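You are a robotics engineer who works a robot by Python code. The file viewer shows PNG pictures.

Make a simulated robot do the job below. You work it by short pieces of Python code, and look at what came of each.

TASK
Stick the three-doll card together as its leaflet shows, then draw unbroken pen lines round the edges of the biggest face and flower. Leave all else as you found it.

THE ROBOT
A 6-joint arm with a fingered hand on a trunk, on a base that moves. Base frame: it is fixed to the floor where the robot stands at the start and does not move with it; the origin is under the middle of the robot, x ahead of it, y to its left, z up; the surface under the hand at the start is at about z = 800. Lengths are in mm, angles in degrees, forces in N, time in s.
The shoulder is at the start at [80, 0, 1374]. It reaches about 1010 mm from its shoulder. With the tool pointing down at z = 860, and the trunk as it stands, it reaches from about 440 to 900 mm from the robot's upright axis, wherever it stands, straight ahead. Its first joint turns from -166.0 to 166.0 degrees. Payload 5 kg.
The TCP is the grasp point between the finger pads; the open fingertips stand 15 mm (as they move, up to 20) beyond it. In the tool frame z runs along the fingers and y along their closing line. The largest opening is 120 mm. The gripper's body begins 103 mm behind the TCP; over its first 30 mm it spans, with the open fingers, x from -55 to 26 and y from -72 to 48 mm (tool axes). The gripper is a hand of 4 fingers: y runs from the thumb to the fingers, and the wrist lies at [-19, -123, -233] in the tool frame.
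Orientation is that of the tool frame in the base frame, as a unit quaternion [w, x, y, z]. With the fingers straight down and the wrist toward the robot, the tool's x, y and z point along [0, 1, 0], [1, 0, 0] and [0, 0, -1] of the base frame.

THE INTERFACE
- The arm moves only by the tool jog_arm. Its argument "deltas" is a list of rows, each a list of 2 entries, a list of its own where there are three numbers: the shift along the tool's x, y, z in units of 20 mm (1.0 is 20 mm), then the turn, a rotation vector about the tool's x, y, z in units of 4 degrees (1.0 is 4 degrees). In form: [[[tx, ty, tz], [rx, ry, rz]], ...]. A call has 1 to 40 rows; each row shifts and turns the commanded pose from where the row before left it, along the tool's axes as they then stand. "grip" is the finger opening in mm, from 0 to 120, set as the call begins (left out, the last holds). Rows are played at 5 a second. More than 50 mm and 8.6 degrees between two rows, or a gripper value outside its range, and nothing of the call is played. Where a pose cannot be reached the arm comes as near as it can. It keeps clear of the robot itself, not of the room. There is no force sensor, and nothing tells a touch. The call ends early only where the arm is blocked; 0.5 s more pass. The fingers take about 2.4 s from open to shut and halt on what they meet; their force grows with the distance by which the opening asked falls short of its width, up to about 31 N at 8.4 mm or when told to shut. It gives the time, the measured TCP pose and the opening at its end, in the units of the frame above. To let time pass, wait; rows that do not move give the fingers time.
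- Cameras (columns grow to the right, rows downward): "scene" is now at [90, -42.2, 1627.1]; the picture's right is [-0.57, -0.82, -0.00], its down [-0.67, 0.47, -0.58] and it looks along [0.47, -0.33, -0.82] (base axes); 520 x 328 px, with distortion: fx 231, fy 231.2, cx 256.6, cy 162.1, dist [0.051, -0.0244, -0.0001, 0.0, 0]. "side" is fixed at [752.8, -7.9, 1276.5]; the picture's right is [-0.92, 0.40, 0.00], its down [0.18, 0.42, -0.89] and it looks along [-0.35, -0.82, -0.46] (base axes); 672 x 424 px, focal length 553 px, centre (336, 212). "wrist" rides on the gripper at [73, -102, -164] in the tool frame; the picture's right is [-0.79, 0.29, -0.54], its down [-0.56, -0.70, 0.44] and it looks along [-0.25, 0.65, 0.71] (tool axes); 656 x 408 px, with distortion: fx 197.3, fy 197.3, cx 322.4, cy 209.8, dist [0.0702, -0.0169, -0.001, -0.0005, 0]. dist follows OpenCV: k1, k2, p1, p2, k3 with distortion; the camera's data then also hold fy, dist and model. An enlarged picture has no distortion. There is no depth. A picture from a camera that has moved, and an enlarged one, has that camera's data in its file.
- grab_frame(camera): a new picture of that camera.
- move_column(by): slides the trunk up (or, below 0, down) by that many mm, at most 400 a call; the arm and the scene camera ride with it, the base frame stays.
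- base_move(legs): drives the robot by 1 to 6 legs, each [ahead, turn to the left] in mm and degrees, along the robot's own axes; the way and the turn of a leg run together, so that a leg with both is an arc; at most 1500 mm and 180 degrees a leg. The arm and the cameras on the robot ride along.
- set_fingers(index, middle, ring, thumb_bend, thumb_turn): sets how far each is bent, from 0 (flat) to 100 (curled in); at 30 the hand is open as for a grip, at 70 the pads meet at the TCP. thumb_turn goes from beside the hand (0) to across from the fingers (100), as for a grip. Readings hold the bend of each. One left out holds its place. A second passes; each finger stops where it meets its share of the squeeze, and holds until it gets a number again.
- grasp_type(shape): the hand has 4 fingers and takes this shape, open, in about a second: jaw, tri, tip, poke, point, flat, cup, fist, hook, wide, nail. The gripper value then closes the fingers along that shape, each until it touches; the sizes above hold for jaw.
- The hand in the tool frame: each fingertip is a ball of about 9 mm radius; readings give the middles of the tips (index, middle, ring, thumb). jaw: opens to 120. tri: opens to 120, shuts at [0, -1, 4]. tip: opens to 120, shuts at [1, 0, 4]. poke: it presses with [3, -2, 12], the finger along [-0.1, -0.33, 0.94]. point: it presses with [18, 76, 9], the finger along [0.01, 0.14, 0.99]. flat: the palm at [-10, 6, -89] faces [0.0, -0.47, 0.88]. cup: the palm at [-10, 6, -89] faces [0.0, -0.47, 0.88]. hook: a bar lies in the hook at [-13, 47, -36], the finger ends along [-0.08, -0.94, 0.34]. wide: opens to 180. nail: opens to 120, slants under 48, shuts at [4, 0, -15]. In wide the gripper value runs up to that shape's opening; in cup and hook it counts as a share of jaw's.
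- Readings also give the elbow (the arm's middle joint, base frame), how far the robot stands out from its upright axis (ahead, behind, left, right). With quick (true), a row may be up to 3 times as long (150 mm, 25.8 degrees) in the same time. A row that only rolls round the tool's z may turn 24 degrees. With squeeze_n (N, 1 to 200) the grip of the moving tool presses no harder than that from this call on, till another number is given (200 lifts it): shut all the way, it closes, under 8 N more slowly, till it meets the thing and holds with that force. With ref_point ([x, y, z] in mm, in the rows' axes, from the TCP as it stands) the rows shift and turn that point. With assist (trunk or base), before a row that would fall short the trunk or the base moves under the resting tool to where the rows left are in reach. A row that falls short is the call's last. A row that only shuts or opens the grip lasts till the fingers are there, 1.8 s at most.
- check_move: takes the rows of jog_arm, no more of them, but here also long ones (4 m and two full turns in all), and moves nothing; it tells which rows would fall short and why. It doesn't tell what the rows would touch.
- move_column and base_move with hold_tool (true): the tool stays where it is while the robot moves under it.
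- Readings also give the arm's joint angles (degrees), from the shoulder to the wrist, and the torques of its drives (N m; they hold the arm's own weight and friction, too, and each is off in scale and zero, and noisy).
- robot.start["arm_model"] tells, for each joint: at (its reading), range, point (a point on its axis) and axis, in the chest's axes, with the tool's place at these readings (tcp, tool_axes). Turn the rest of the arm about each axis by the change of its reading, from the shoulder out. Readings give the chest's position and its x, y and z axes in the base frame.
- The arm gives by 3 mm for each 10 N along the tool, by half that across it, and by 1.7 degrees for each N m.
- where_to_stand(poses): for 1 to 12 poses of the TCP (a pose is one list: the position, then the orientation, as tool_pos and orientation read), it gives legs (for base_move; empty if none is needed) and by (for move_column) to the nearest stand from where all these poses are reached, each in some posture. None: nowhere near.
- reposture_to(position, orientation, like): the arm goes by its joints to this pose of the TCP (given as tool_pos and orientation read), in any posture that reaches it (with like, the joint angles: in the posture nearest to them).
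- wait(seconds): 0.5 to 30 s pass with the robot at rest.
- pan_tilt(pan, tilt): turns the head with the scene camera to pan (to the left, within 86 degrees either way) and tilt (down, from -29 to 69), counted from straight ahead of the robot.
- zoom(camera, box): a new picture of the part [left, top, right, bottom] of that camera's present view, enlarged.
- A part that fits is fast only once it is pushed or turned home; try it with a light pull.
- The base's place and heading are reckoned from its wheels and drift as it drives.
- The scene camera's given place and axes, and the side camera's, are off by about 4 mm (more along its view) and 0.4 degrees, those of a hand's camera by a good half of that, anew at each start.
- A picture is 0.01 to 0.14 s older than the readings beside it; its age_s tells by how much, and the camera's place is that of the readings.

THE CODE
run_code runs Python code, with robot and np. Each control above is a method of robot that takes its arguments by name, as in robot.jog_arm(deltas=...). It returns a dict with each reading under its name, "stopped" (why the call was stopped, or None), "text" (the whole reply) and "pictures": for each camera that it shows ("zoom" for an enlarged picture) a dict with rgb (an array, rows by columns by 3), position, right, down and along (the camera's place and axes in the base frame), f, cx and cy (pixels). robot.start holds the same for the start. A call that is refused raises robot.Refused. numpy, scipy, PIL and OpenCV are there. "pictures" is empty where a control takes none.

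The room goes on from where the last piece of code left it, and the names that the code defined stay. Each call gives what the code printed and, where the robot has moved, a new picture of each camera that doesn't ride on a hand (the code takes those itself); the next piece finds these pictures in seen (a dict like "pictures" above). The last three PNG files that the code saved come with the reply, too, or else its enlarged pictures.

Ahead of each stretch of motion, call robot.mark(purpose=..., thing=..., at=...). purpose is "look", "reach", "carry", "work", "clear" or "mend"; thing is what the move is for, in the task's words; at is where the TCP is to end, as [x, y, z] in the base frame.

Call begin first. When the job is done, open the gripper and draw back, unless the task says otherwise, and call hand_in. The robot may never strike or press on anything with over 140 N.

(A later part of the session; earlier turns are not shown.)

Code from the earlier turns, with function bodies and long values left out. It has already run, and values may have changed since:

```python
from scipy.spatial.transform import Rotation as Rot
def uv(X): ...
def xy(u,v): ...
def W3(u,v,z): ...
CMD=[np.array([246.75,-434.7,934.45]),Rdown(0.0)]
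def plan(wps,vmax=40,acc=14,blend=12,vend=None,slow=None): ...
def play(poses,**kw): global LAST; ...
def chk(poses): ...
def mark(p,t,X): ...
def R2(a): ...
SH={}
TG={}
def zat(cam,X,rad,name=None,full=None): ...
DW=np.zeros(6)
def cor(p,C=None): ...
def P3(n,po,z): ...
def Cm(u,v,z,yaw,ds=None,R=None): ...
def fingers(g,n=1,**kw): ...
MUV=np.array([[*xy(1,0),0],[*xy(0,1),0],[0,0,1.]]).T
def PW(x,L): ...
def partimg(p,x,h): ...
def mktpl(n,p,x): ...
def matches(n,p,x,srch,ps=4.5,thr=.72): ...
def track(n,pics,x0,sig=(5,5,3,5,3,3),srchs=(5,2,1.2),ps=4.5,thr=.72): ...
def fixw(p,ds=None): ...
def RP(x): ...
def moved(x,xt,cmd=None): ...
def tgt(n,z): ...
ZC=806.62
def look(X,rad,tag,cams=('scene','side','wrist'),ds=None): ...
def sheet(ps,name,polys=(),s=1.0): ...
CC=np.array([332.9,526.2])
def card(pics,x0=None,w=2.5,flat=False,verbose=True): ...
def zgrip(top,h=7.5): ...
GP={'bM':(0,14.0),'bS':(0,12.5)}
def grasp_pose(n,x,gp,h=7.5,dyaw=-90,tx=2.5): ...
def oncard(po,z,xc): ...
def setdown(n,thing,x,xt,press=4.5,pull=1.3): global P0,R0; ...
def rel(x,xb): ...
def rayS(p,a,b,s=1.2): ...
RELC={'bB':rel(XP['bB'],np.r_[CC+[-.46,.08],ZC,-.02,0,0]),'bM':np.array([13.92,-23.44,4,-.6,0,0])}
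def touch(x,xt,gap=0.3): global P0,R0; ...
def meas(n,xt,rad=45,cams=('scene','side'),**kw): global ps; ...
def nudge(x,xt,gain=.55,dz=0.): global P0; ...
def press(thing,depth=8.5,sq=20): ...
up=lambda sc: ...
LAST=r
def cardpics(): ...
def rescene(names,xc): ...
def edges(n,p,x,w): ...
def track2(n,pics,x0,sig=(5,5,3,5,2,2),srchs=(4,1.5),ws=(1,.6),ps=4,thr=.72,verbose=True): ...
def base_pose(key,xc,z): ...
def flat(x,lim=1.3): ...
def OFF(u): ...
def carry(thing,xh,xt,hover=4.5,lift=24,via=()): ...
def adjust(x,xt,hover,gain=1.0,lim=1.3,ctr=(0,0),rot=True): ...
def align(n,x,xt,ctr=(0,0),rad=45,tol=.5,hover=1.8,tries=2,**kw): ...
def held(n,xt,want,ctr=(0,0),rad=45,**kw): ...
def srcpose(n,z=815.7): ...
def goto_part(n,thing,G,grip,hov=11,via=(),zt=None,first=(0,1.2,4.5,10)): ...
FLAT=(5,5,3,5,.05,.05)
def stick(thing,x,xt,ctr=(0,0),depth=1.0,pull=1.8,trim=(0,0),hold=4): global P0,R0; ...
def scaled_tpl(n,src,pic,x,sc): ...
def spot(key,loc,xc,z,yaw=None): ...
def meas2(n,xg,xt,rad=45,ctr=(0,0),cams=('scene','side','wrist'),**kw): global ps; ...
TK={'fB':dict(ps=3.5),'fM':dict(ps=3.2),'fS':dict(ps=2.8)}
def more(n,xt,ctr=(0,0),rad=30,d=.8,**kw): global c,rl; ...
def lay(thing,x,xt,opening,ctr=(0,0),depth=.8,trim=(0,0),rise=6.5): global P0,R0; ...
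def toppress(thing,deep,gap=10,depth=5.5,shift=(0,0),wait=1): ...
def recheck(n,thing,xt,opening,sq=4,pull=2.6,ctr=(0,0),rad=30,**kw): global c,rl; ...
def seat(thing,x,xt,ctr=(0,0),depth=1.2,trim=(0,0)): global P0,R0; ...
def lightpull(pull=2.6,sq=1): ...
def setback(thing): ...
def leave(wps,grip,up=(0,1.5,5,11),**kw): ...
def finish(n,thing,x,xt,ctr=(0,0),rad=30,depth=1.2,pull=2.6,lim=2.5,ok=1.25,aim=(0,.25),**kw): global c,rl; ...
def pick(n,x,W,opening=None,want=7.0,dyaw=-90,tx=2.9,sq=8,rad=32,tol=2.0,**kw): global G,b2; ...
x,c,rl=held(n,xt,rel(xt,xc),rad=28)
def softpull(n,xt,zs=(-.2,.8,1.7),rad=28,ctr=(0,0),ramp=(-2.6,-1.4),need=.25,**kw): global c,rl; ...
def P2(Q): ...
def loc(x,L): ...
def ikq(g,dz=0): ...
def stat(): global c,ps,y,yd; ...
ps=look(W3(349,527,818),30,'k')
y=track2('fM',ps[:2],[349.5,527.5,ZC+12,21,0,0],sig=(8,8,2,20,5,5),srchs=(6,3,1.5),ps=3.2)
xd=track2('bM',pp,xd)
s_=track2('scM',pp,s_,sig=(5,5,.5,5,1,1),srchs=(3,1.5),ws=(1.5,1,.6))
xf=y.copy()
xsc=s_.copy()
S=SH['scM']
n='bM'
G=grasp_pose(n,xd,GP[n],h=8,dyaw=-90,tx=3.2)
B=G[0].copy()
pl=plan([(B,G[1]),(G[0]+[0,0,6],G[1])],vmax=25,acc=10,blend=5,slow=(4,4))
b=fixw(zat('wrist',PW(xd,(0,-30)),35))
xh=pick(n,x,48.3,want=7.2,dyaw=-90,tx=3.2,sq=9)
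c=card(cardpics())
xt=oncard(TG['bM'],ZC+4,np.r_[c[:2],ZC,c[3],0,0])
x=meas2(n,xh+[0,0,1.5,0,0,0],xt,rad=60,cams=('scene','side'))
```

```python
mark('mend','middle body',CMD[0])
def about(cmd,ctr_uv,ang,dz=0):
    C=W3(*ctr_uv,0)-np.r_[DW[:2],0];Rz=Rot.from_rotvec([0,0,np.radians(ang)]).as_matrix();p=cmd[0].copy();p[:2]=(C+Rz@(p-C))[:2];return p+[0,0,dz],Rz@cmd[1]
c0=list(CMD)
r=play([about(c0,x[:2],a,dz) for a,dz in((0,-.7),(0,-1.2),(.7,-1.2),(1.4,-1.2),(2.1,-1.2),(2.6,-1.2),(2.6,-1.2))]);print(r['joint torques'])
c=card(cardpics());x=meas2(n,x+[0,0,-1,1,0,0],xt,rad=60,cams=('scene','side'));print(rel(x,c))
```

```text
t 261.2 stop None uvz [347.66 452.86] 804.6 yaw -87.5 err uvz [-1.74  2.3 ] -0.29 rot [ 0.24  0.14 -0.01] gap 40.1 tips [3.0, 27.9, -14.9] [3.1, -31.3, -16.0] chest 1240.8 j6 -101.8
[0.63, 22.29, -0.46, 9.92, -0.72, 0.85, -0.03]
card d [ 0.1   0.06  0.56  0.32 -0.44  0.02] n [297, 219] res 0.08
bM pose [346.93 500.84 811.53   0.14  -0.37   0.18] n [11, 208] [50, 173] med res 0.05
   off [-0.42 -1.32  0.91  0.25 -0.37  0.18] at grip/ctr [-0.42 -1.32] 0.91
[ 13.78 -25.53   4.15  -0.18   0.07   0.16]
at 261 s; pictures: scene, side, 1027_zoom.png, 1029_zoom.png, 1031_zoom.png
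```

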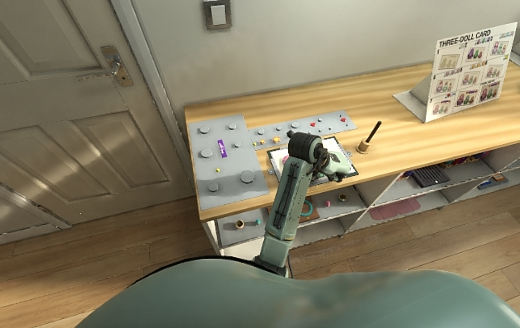

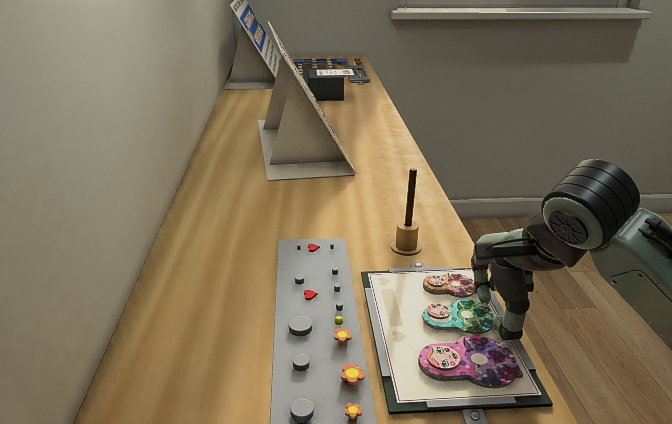

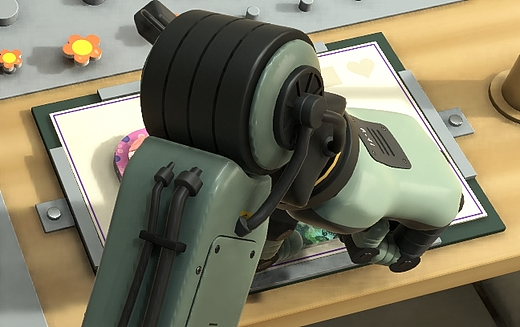

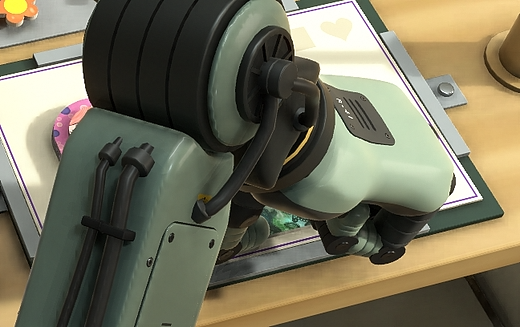

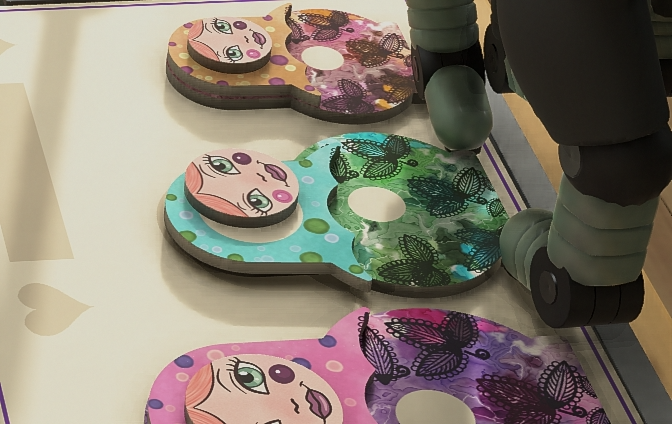

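```python
r=play([about(c0,x[:2],a,dz) for a,dz in((3.4,-1.5),(4.2,-1.6),(5,-1.6),(5.6,-1.6),(5.6,-1.6))]);print(r['joint torques'])
c=card(cardpics());x=meas2(n,x+[0,0,0,1,0,0],xt,rad=60,cams=('scene','side'));print(rel(x,c))
```

```text
t 262.7 stop None uvz [351.98 451.72] 803.9 yaw -84.59 err uvz [-0.01  1.05] -0.59 rot [ 0.12  0.16 -0.11] gap 39.6 tips [3.0, 27.9, -14.9] [3.9, -31.4, -15.7] chest 1240.8 j6 -100.3
[0.81, 22.39, -0.02, 9.6, -1.54, 1.05, 0.01]
card d [ 0.14  0.02 -0.    0.33 -0.05  0.03] n [285, 205] res 0.07
bM pose [346.91 500.56 810.68   2.97   0.08   0.09] n [9, 203] [43, 169] med res 0.04
   off [-0.43 -1.59  0.06  3.07  0.08  0.09] at grip/ctr [-0.43 -1.59] 0.06
[ 13.73 -25.74   4.05   2.64   0.13   0.06]
at 263 s; pictures: scene, side, 1036_zoom.png, 1038_zoom.png, 1040_zoom.png
```

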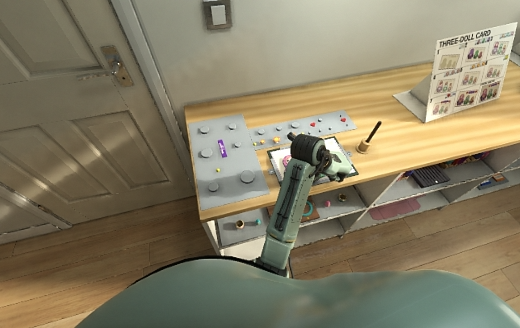

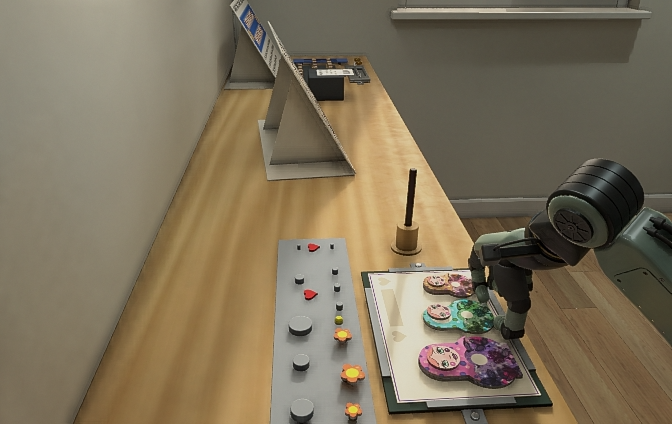

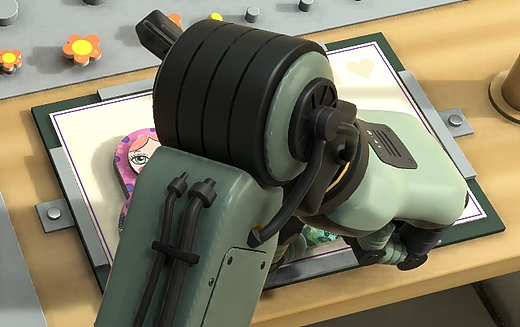

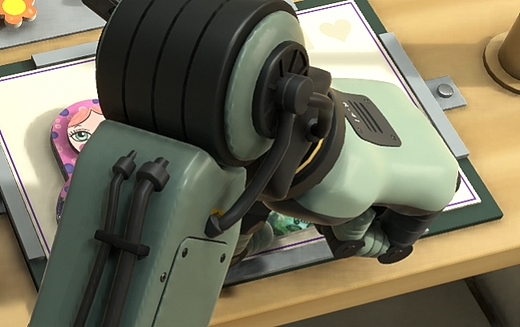

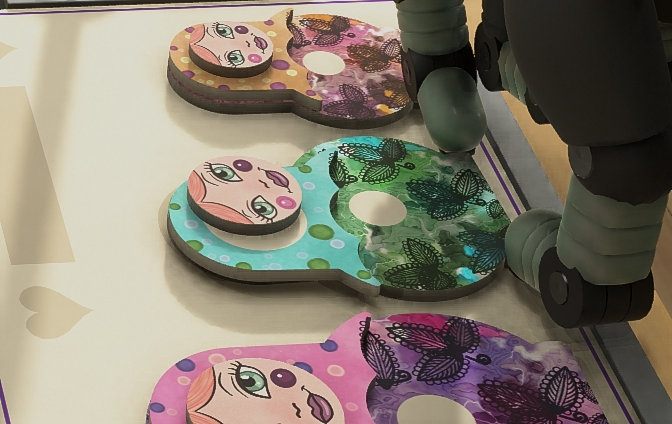

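```python
play([(CMD[0]+[0,0,d],CMD[1]) for d in(.8,1.8,1.8)])
c=card(cardpics())
if c[2]-ZC<.25:
    xc=np.r_[c[:2],ZC,c[3],0,0];xt=oncard(TG['bM'],ZC+4,xc)
    x=meas2(n,x+[0,0,1.5,0,0,0],xt,rad=60,cams=('scene','side'))
    y=x.copy();y[4:]=0;y[2]=PW(x,GP[n])[2];E=moved(y,xt+[0,0,3.5,0,0,0]);mark('mend','middle body',E[0]-[0,0,3.5])
    pl=plan([(CMD[0]+[0,0,7],CMD[1]),(E[0]+[0,0,5.5],E[1]),E],vmax=5,acc=3,blend=2);pl.append(pl[-1]);play(pl)
    x=meas2(n,xt+[0,0,3.3,0,0,0],xt,rad=60,cams=('scene','side'));print(PW(x,[(0,48),(0,-48),(-35,-15),(35,-15)])[:,2]-ZC-4)
    b=fixw(zat('wrist',PW(x,(0,-25)),40));print(track2(n,[b],x)-xt)
```

```text
t 263.8 stop None uvz [351.73 451.84] 805.1 yaw -84.59 err uvz [-0.27  1.17] -1.19 rot [ 0.13  0.28 -0.11] gap 39.8 tips [3.3, 29.4, -13.8] [2.8, -31.2, -15.5] chest 1240.8 j6 -100.5
card d [ 0.05  0.05  0.05  0.31 -0.04  0.03] n [295, 193] res 0.07
bM pose [347.61 500.75 811.86   3.47  -1.07   0.54] n [12, 205] [41, 174] med res 0.05
   off [-0.44 -1.74  1.24  3.22 -1.07  0.54] at grip/ctr [-0.44 -1.74] 1.24
t 265.1 stop None uvz [348.94 454.05] 807.3 yaw -87.5 err uvz [-0.71  1.74] -0.42 rot [0.24 0.15 0.21] gap 39.8 tips [3.3, 29.4, -13.8] [2.8, -31.2, -15.5] chest 1240.8 j6 -102.0
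bM pose [347.75 503.06 812.71   0.41  -1.96   0.59] n [12, 209] [53, 185] med res 0.05
   off [-0.3   0.58  2.09  0.16 -1.96  0.59] at grip/ctr [-0.3   0.58] 2.09
[0.45 3.73 2.97 2.24]
bM pose [347.77 502.04 811.31   0.33  -2.05   0.69] n [210] [145] med res 0.04
[-0.28 -0.44  0.69  0.08 -2.05  0.69]
at 265 s; pictures: scene, side, 1052_zoom.png, 1054_zoom.png, 1056_zoom.png
```

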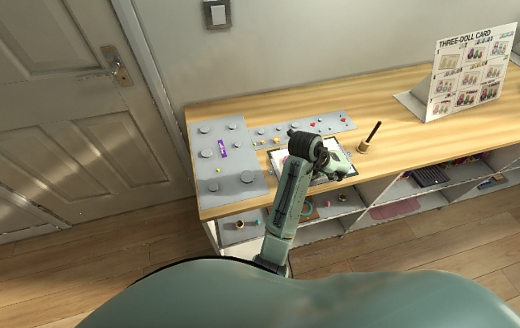

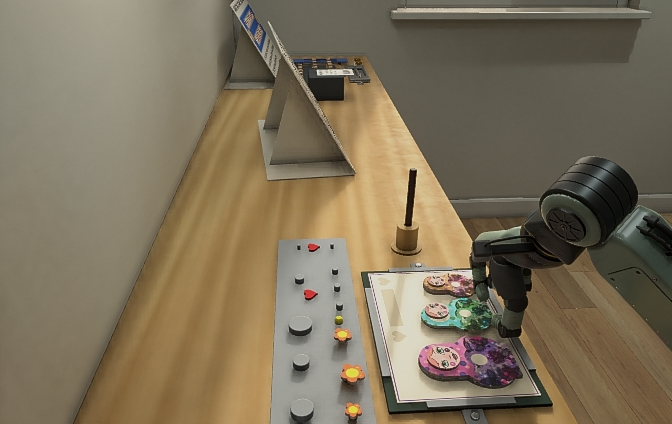

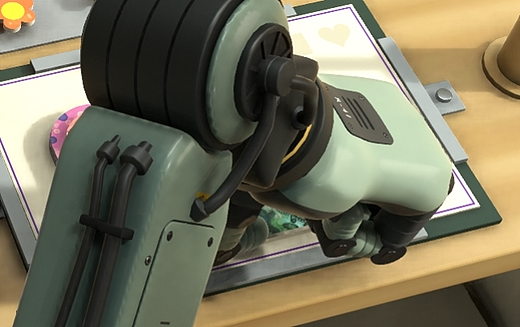

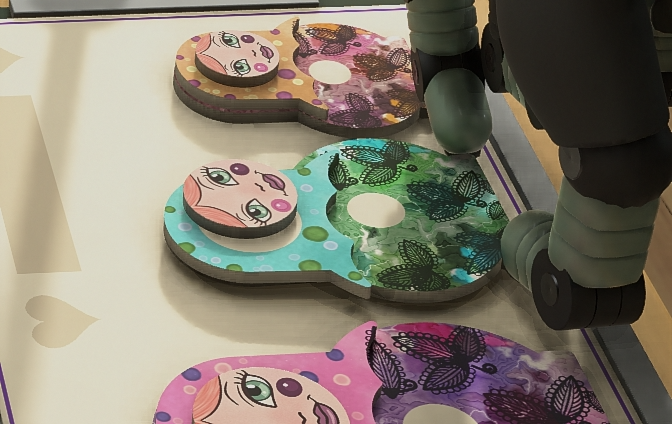

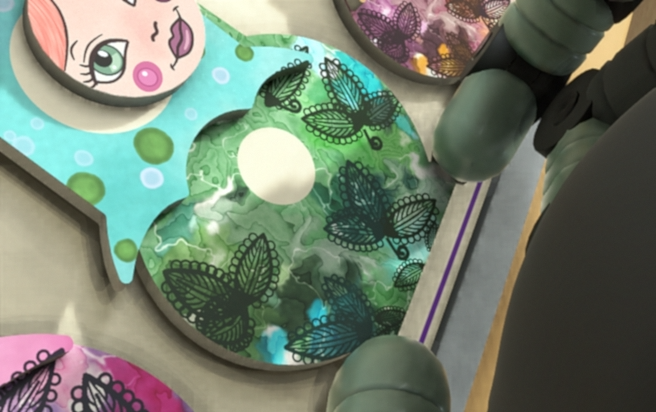

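```python
gapf=PW(x,GP[n])[2]-ZC-4;P0=CMD[0]-[0,0,gapf]+np.r_[xy(.15,-.2),0];R0=CMD[1];mark('mend','middle body',P0)
r=play([(P0+[0,0,d],R0) for d in(2.3,1,.1,-1.1,-2.2,-2.9,-2.9,-2.9)]);print(r['joint torques'])
x=meas2(n,xt,xt,rad=60,cams=('scene','side'));c=card(cardpics());print(rel(x,c))
```

```text
t 266.8 stop None uvz [349.18 453.07] 802.4 yaw -87.61 err uvz [-0.62  0.96] 1.21 rot [-0.1  0.2  0.1] gap 40.8 tips [3.4, 30.2, -15.2] [3.3, -31.6, -17.2] chest 1240.8 j6 -101.2
[0.31, 18.32, -0.13, 7.69, -0.43, 0.46, -0.03]
bM pose [347.48 502.41 810.74   0.37   0.24   0.11] n [8, 208] [42, 171] med res 0.04
   off [-0.57 -0.07  0.12  0.12  0.24  0.11] at grip/ctr [-0.57 -0.07] 0.12
card d [ 0.09  0.13  0.03  0.27 -0.05  0.04] n [288, 225] res 0.07
[ 14.37 -23.99   4.08   0.1    0.28   0.07]
at 267 s; pictures: scene, side, 1062_zoom.png, 1063_zoom.png, 1065_zoom.png
```

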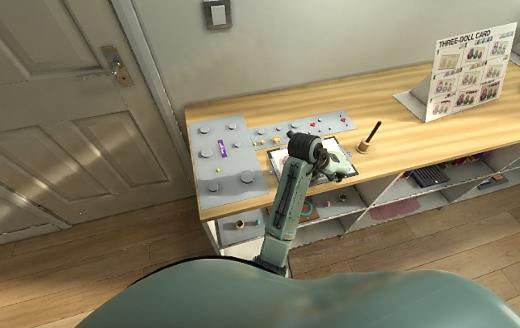

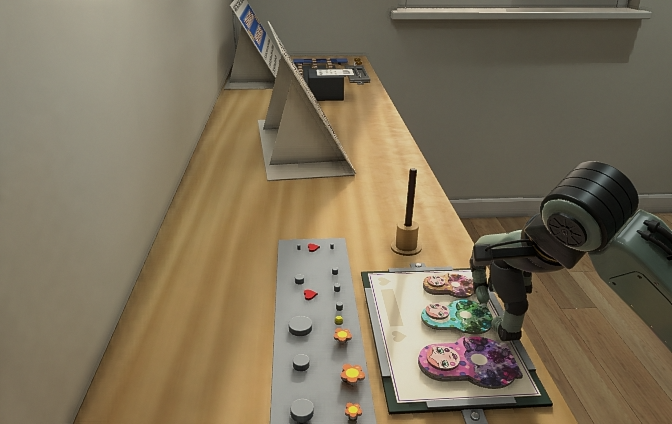

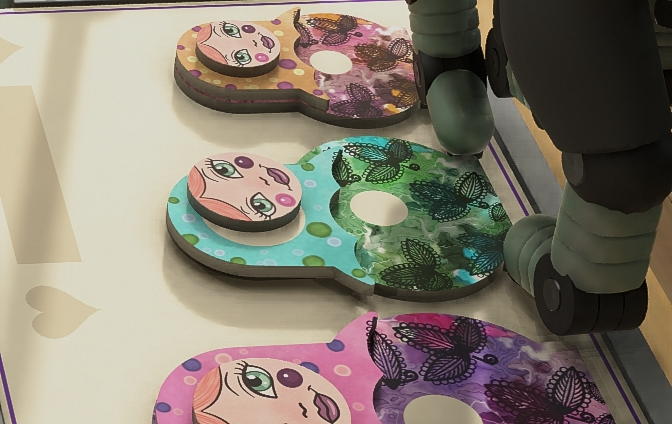

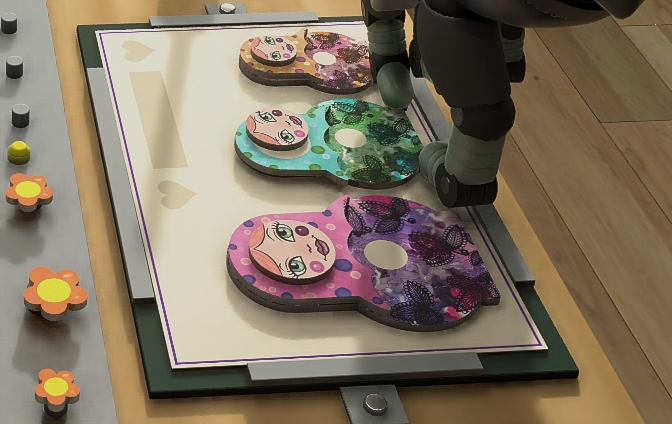

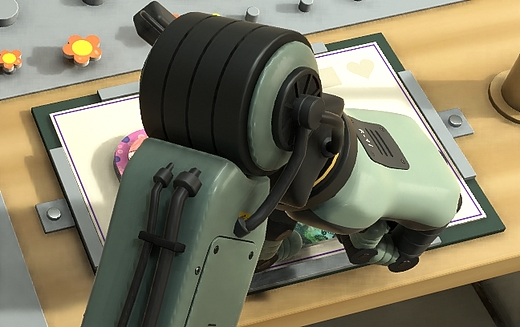

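```python
def softpull(n,xt,zs=(.5,1.3,2.0),rad=28,ctr=(0,0),ramp=(-1.8,-.7),need=.2,sq=1,meas=None,**kw):
    global c,rl
    for i,z in enumerate(zs):
        r=play([(P0+[0,0,d],R0) for d in(tuple(ramp) if i==0 else ())+(z,z)],grip=0,squeeze_n=sq)
        x=meas2(n,xt+[0,0,.3,0,0,0],xt,rad,ctr,cams=('scene','side'),**kw) if meas is None else meas(xt+[0,0,.3,0,0,0])
        c=card(cardpics());rl=rel(x,c)
        lift=(PW(c,uv(PW(xt,ctr))-CC)[2]-ZC);pl=(PW(x,ctr)-PW(xt,ctr))[2]
        print('   on card',rl,'card lift here',lift.round(2),'part lift',pl.round(2))
        if lift>need or pl>.6:break
    return x
x=softpull(n,xt,rad=60,ctr=GP[n],sq=4,need=.35)
```

```text
t 268.1 stop None uvz [349.23 453.51] 802.7 yaw -87.49 err uvz [-0.57  1.4 ] -1.89 rot [0.01 0.18 0.21] gap 40.8 tips [3.4, 30.2, -15.2] [3.4, -31.1, -15.5] chest 1240.8 j6 -101.4
bM pose [347.52 502.53 810.76   0.34   0.18   0.13] n [11, 207] [43, 161] med res 0.04
   off [-0.53  0.05  0.14  0.09  0.18  0.13] at grip/ctr [-0.46  0.05] 0.0
card d [ 0.18  0.28  0.07  0.2  -0.05  0.03] n [290, 222] res 0.07
   on card [ 14.36 -24.     4.06   0.14   0.23   0.1 ] card lift here 0.12 part lift 0.0
t 268.7 stop None uvz [348.54 453.69] 804.2 yaw -87.49 err uvz [-1.26  1.58] -1.19 rot [0.01 0.18 0.21] gap 40.8 tips [3.4, 30.2, -15.2] [3.4, -31.1, -15.5] chest 1240.8 j6 -101.5
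bM pose [347.48 502.6  810.86   0.31   0.14   0.11] n [11, 207] [44, 166] med res 0.04
   off [-0.57  0.11  0.24  0.06  0.14  0.11] at grip/ctr [-0.53  0.11] 0.13
card d [ 0.14  0.32  0.11  0.17 -0.1   0.04] n [294, 221] res 0.08
   on card [ 14.37 -23.97   4.09   0.14   0.23   0.07] card lift here 0.22 part lift 0.13
t 269.1 stop None uvz [348.54 453.69] 804.3 yaw -87.49 err uvz [-1.26  1.58] -1.79 rot [0.01 0.18 0.21] gap 40.8 tips [3.4, 30.2, -15.2] [3.4, -31.1, -15.5] chest 1240.8 j6 -101.5
bM pose [347.53 502.74 811.11   0.21   0.01   0.13] n [11, 207] [39, 168] med res 0.05
   off [-0.51  0.26  0.49 -0.04  0.01  0.13] at grip/ctr [-0.54  0.26] 0.48
card d [ 0.35  0.47  0.24  0.07 -0.23  0.02] n [298, 223] res 0.08
   on card [ 14.26 -23.96   4.15   0.15   0.23   0.11] card lift here 0.51 part lift 0.48
at 269 s; pictures: scene, side, 1087_zoom.png, 1088_zoom.png, 1090_zoom.png
```

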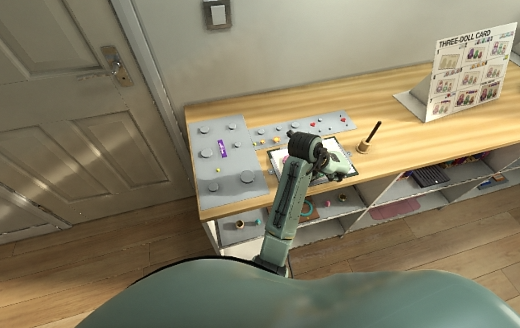

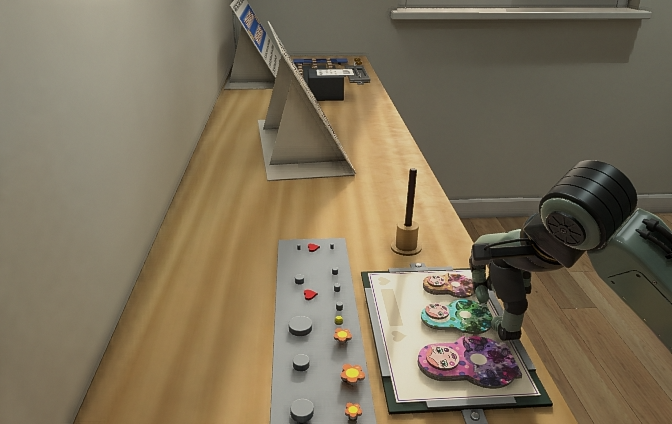

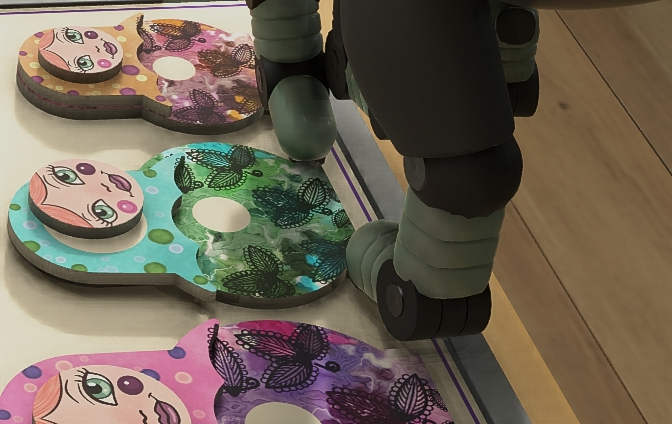

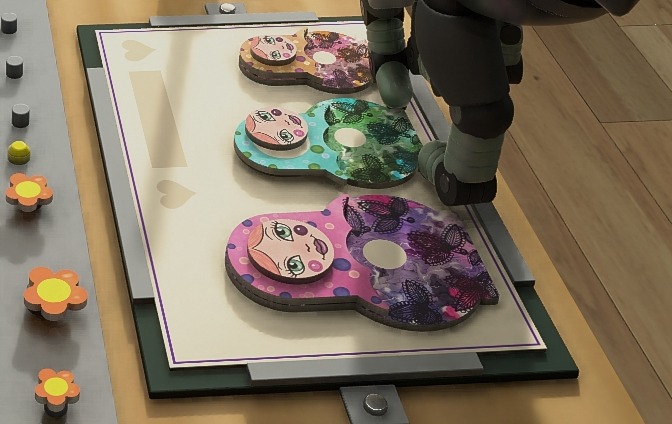

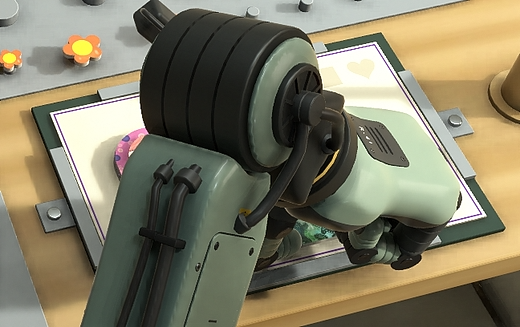

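```python
RELC['bM']=np.array([14.35,-23.98,4,.14,0,0])
p=zat('side',PW(x,(0,20)),45)
d=x[:2]-xd[:2]
xsc=track2('scM',[p],np.r_[xsc[:2]+d,ZC+8.3,xsc[3]+.3,0,0],sig=(5,5,.01,5,.01,.01),srchs=(3,1.5),ws=(1.5,1,.6));xsc[2]=ZC+8
xf=track2('fM',[p],np.r_[xf[:2]+d,ZC+12.3,xf[3],0,0],sig=(5,5,.01,5,.01,.01),ps=3.2)
print(R2(-xsc[3])@(xf[:2]-xsc[:2]))
n='scM';GP[n]=(0.1,12.6);G=grasp_pose(n,xsc,GP[n],h=8,dyaw=-88,tx=3.2)
goto_part(n,'middle scarf',G,45,hov=9,zt=823,first=(-1,-1,0,4,9));mark('mend','middle scarf',G[0])
b=fixw(zat('wrist',PW(xsc,(0,18)),35));x=track2(n,[b],xsc,sig=FLAT);print(x-xsc);sheet([b],'a.png',[(PW(x,SH[n]),(0,0,255))],1.5)
```

```text
scM pose [341.99 503.59 814.92  -4.31  -0.     0.  ] n [23] [169] med res 0.13
fM pose [351.13 529.07 818.92  20.54  -0.     0.  ] n [82] [99] med res 0.03
[ 7.2  26.09]
t 271.9 stop None uvz [343.21 513.39] 816.2 yaw -92.02 err uvz [-0.97  1.35] -1.64 rot [0.11 0.03 0.17] gap 44.5 tips [1.8, 30.2, -14.8] [1.9, -33.2, -16.5] chest 1240.8 j6 -104.0
scM pose [342.19 502.49 813.99  -4.86  -0.     0.01] n [12] [159] med res 0.07
[ 0.2  -1.1  -0.63 -0.55 -0.    0.01]
at 272 s; pictures: scene, side, a.png
```

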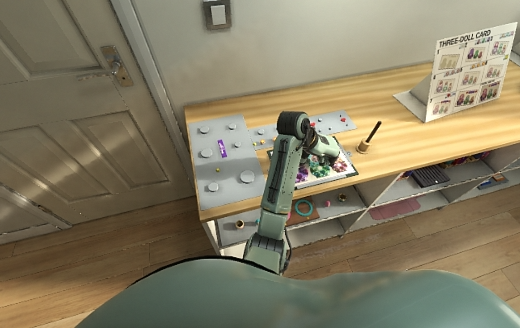

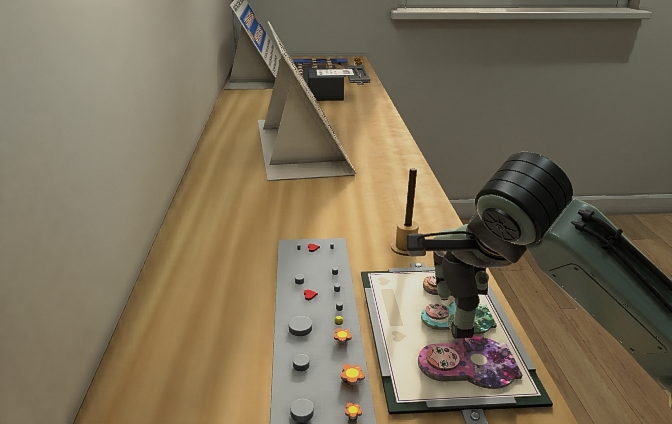

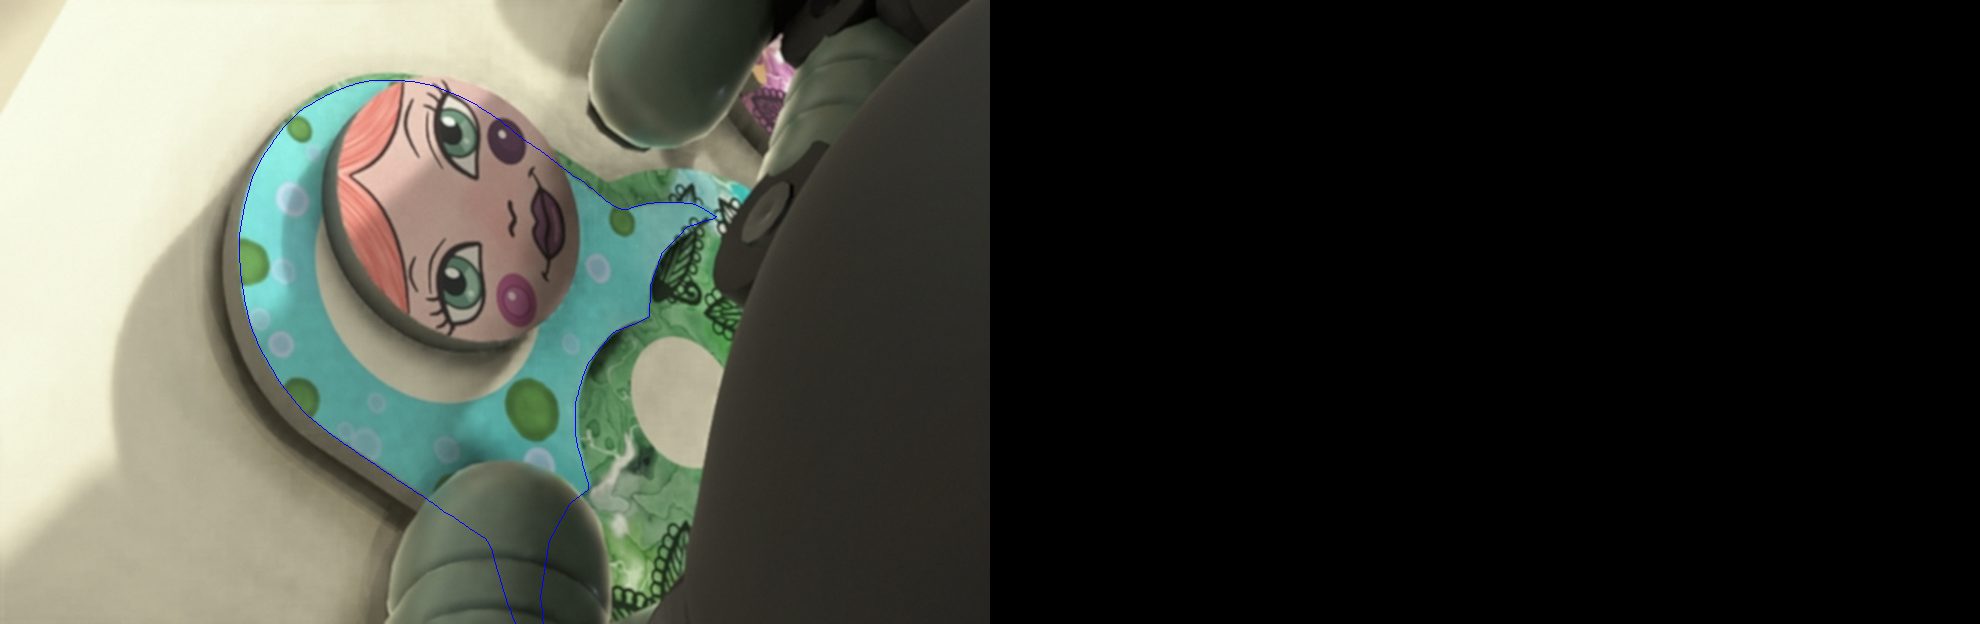

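```python
xg=(x+xsc)/2;xg[3]=x[3]
xh=pick(n,xg,46.6,want=7.0,dyaw=-88,tx=2.4,sq=6)
play([(CMD[0]+[0,0,d],CMD[1]) for d in(.7,1.4,1.9,1.9)])
c=card(cardpics());xc=np.r_[c[:2],ZC,c[3],0,0];xt=base_pose('bM',xc,ZC+8);xt[:2]+=[.3,0]
x=meas2(n,xh+[0,0,1.5,0,0,0],xt,rad=45,ctr=GP[n],cams=('scene','side'))
print(rel(track2('bM',look(PW(xd,(0,-15)),45,'k',('scene','side')),base_pose('bM',xc,ZC+4)),c))
```

```text
t 273.1 stop None uvz [343.91 514.69] 806.6 yaw -92.6 err uvz [-0.49  2.42] -1.93 rot [ 0.09 -0.08  0.14] gap 44.5 tips [1.8, 30.2, -14.8] [1.9, -33.2, -16.5] chest 1240.8 j6 -103.0
scM pose [341.8  502.94 814.27  -4.84  -0.01   0.02] n [16] [148] med res 0.09
part in tool [ 2.28 -0.29 -6.96]
t 274.2 stop None uvz [343.89 514.47] 806.5 yaw -92.49 err uvz [-0.52  2.19] -2.03 rot [ 0.2  -0.1   0.25] gap 39.2 tips [3.0, 30.0, -15.5] [3.2, -31.0, -15.4] chest 1240.8 j6 -103.0
scM pose [341.4  503.37 814.86  -5.49  -0.67   1.21] n [13] [167] med res 0.05
held in tool [ 2.69 -0.56 -7.38]
t 275.2 stop None uvz [343.64 514.28] 807.2 yaw -92.6 err uvz [-0.77  2.  ] -3.23 rot [0.11 0.03 0.14] gap 39.2 tips [3.0, 30.0, -15.5] [3.2, -31.0, -15.4] chest 1240.8 j6 -103.2
card d [ 0.21  0.57  0.18 -0.02  0.02  0.04] n [315, 198] res 0.06
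scM pose [341.62 503.82 815.61  -4.85  -0.41   0.77] n [16, 4] [34, 119] med res 0.1
   off [-6.13  1.03  0.99 -4.97 -0.41  0.77] at grip/ctr [-5.05  0.98] 0.89
bM pose [347.53 502.75 810.81   0.12   0.06   0.02] n [199, 71] [127, 125] med res 0.06
[ 14.42 -24.02   4.03   0.14   0.04  -0.02]
at 275 s; pictures: scene, side, 1112_zoom.png, 1114_zoom.png, 1116_zoom.png
```

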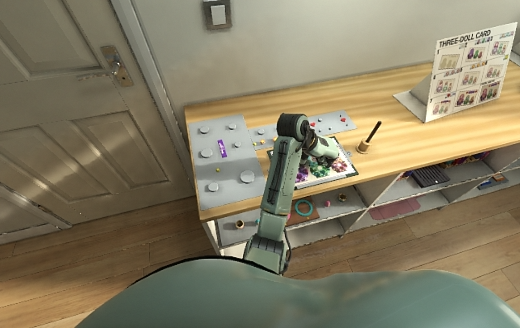

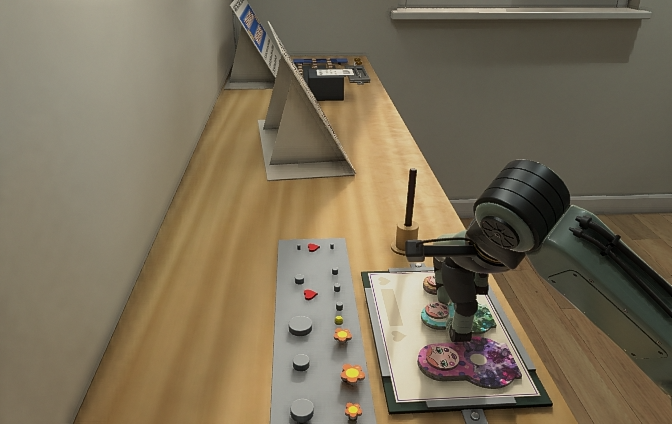

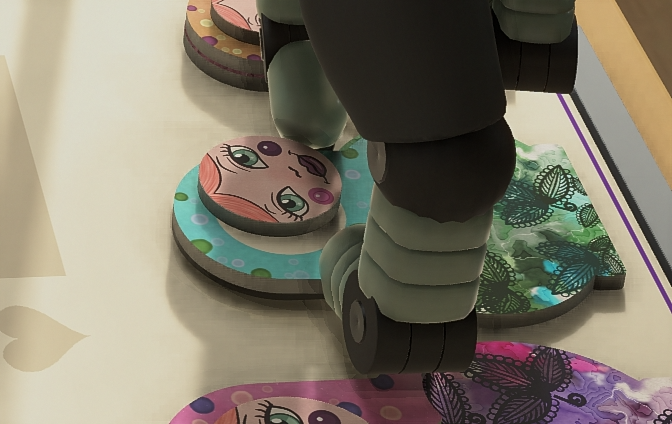

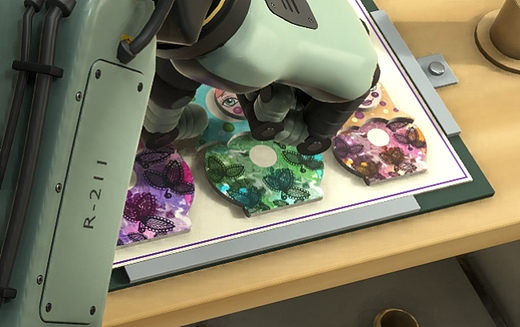

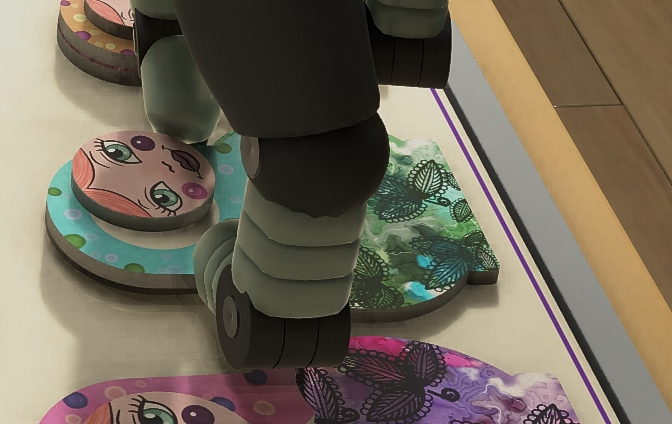

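```python
y=x.copy();y[4:]=0;y[2]=PW(x,GP[n])[2];E=moved(y,xt+[0,.1,3.2,0,0,0]);mark('mend','middle scarf',E[0]-[0,0,3.2])
pl=plan([(CMD[0]+[0,0,8],CMD[1]),(E[0]+[0,0,6],E[1]),E],vmax=6,acc=3,blend=2);pl.append(pl[-1]);play(pl)
x=meas2(n,xt+[0,0,3.2,0,0,0],xt,rad=45,ctr=(0,20),cams=('scene','side'))
b=fixw(zat('wrist',PW(x,(0,18)),35));xw=track2(n,[b],x);xb=track2('bM',[b],base_pose('bM',xc,ZC+4),sig=FLAT);print(xw-xb)
sheet(ps+[b],'a.png',[(PW(x,SH[n]),(0,0,255))],1.4)
```

```text
t 276.7 stop None uvz [349.71 514.18] 809.8 yaw -87.72 err uvz [-0.01  2.73] -2.95 rot [ 0.09 -0.08  0.05] gap 39.2 tips [3.0, 30.0, -15.5] [3.2, -31.0, -15.4] chest 1240.8 j6 -101.2
scM pose [348.1  503.63 818.81  -0.31  -0.94  -0.01] n [13, 7] [30, 135] med res 0.07
   off [ 0.35  0.84  4.19 -0.43 -0.94 -0.01] at grip/ctr [0.5  0.84] 3.86
scM pose [347.75 502.34 818.66  -0.35  -1.47   0.44] n [14] [166] med res 0.05
bM pose [348.33 500.48 808.83   0.44  -0.    -0.  ] n [25] [83] med res 0.08
[-0.58  1.86  9.83 -0.79 -1.47  0.44]
at 277 s; pictures: scene, side, a.png
```

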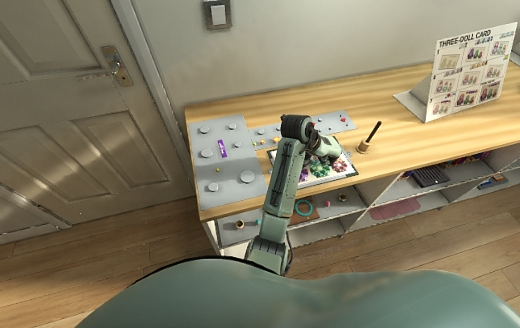

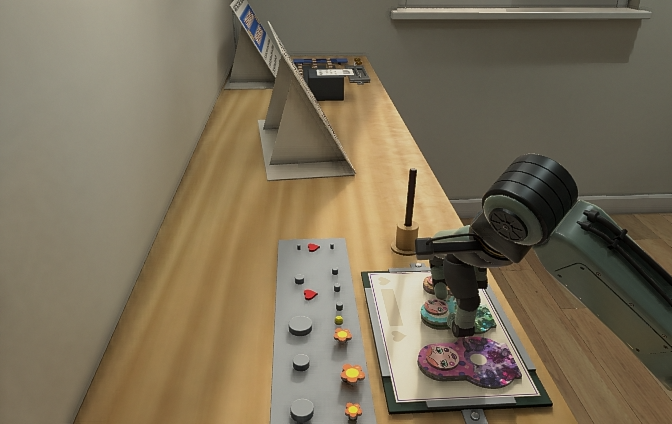

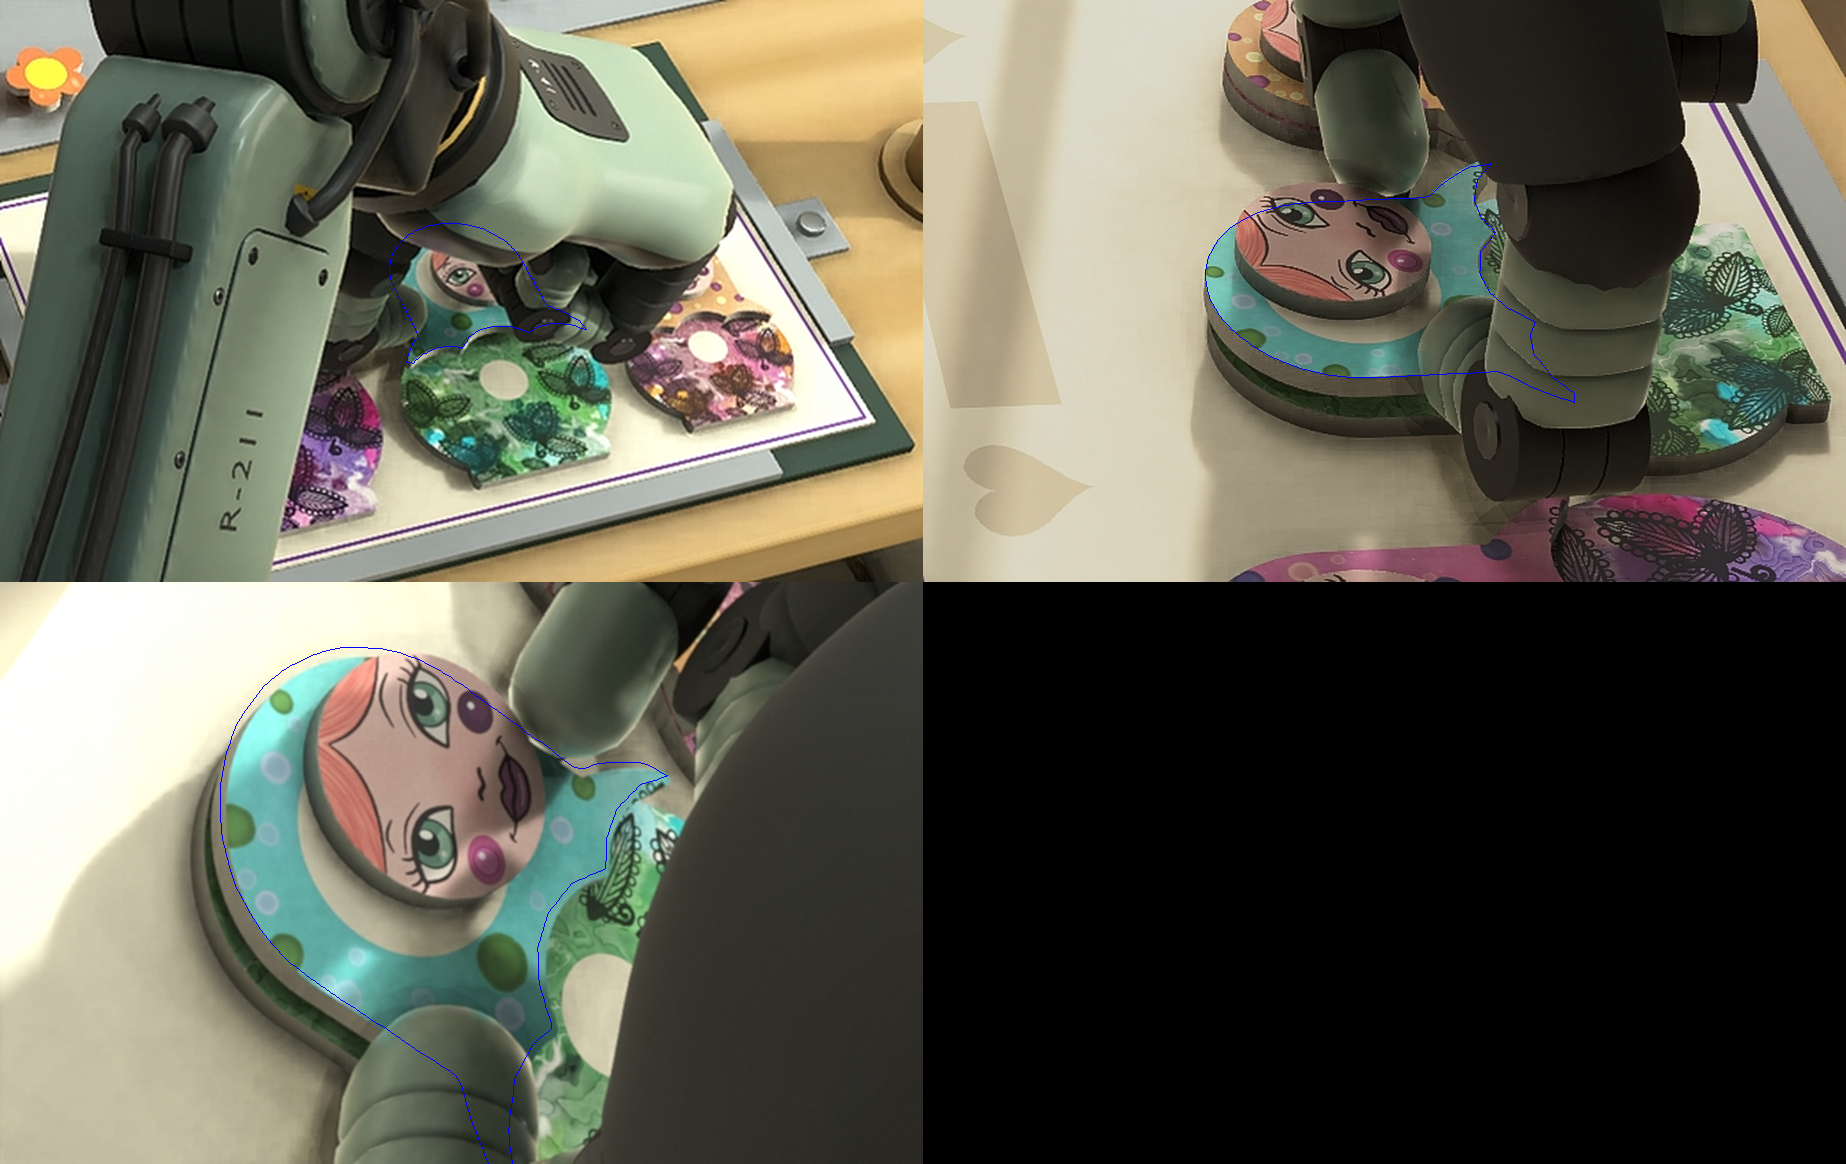

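```python
def press(n,thing,x,xt,ctr=(0,0),depth=2.9,gain=.6,aim=(0,0),purpose='work',rot=True):
    global P0,R0
    y=x.copy();y[4:]=0;y[:3]+=MUV.T@(PW(x,ctr)-PW(y,ctr))
    if abs(y[3]-xt[3])<.6 or not rot:y[3]=xt[3];y[:3]+=MUV.T@(PW(x,ctr)-PW(y,ctr))
    t=xt+np.r_[aim,0,0,0,0];E=moved(y,t);d=PW(t,ctr)-PW(y,ctr);gap=-d[2];d[2]=0
    P0=E[0]-(1-gain)*d;R0=E[1];mark(purpose,thing,P0)
    zs=[z for z in(gap-.8,gap*.5) if z>1.2]+[.9,0,-1.1,-depth*.75,-depth,-depth,-depth]
    r=play([(P0+[0,0,z],R0) for z in zs]);print(r['joint torques']);return r
t0=LAST['joint torques'];print(t0)
press(n,'middle scarf',x,xt,ctr=GP[n],purpose='mend')
x=softpull(n,xt,zs=(.8,1.7,2.4),rad=45,ctr=GP[n],sq=2,need=.35)
```

```text
[0.84, 25.37, -0.47, 9.88, -1.09, 0.66, 0.12]
t 278.6 stop None uvz [348.55 513.56] 806.3 yaw -87.72 err uvz [-0.92  2.61] 0.43 rot [-0.04 -0.18  0.05] gap 39.4 tips [3.0, 30.0, -15.5] [3.2, -31.0, -15.4] chest 1240.8 j6 -100.6
[0.5, 23.06, -0.13, 8.27, -1.08, 0.27, -0.12]
t 279.9 stop None uvz [348.55 513.56] 807.2 yaw -87.72 err uvz [-0.92  2.61] -2.37 rot [ 0.09 -0.08  0.05] gap 39.6 tips [3.0, 30.0, -15.5] [3.2, -31.0, -15.4] chest 1240.8 j6 -100.8
scM pose [347.46 502.7  815.29  -0.39  -0.46   0.14] n [14, 6] [41, 137] med res 0.09
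   off [-0.29 -0.09  0.67 -0.51 -0.46  0.14] at grip/ctr [-0.18 -0.09] 0.57
card d [ 0.33 -0.02  0.6  -0.01 -0.29  0.02] n [317, 193] res 0.04
   on card [ 14.24 -23.51   7.96  -0.38  -0.17   0.13] card lift here 0.65 part lift 0.57
at 280 s; pictures: scene, side, 1131_zoom.png, 1132_zoom.png, 1134_zoom.png
```

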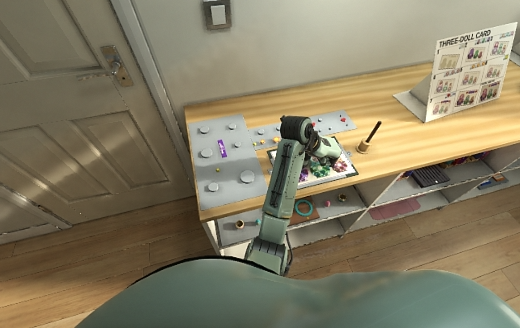

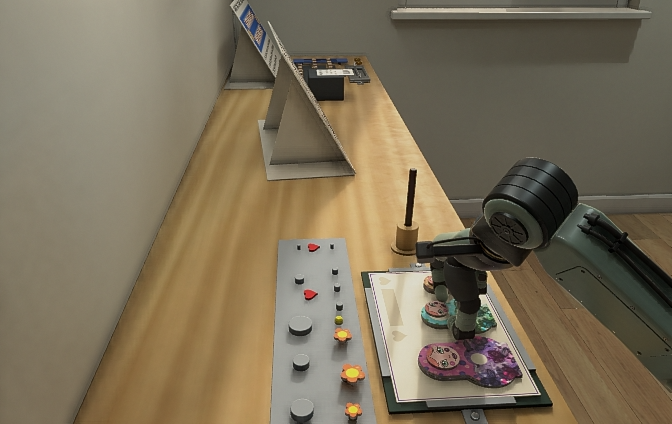

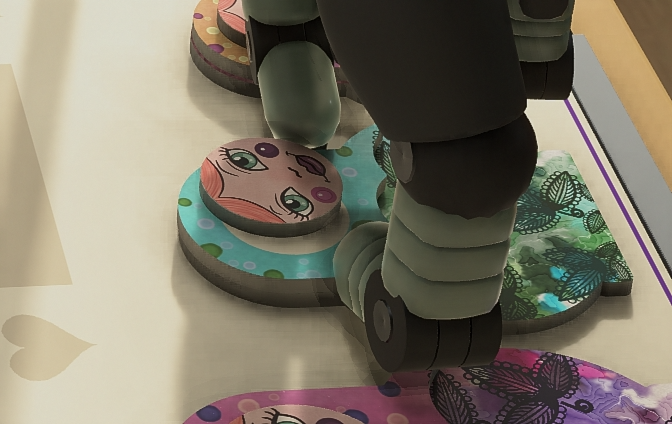

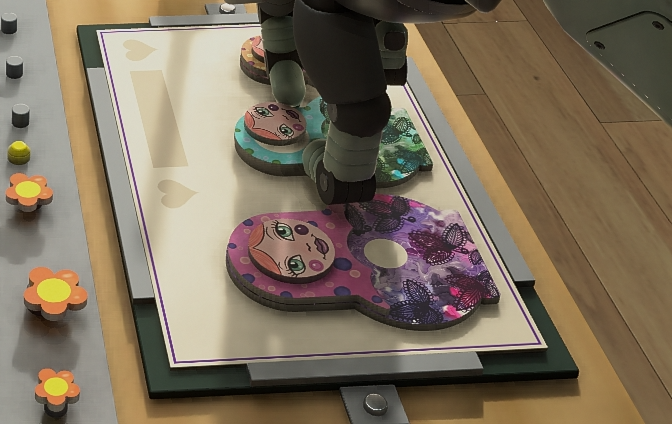

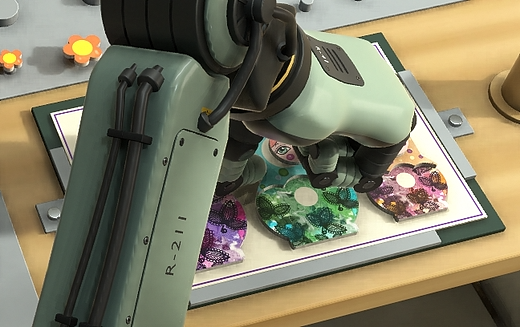

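```python
RELC['scM']=np.array([14.24,-23.51,8,-.38,0,0])
p=zat('side',W3(356,528,ZC+12),30);xf=track2('fM',[p],np.r_[x[:2]+R2(x[3])@np.array([7.2,26.1]),ZC+12.45,25,0,0],sig=(5,5,.01,8,.01,.01),ps=3.2);xf[2]=ZC+12
n='fM';G=grasp_pose(n,xf,GP[n],h=8,dyaw=-100,tx=3.5)
goto_part(n,'middle face',G,44.5,hov=7,zt=821,first=(-.8,-.8,0,4,9));mark('mend','middle face',G[0])
b=fixw(zat('wrist',PW(xf,(0,0)),30));x=track2(n,[b],xf,sig=FLAT,**TK[n]);print(x-xf);sheet([b],'a.png',[(PW(x,SH[n]),(0,0,255))],1.5)
xc=card(cardpics())
```

```text
fM pose [355.04 528.84 819.07  25.26  -0.    -0.  ] n [81] [97] med res 0.04
t 282.8 stop None uvz [356.13 527.02] 818.3 yaw -74.48 err uvz [-1.06  2.45] -1.61 rot [0.23 0.24 0.13] gap 43.9 tips [2.5, 31.4, -14.4] [3.3, -33.5, -15.9] chest 1240.8 j6 -96.9
fM pose [354.65 528.17 818.75  25.08  -0.    -0.  ] n [78] [95] med res 0.03
[-0.39 -0.66  0.13 -0.18 -0.    0.  ]
card d [ 0.4  -0.09  0.06  0.02 -0.    0.01] n [341, 210] res 0.06
at 283 s; pictures: scene, side, a.png
```

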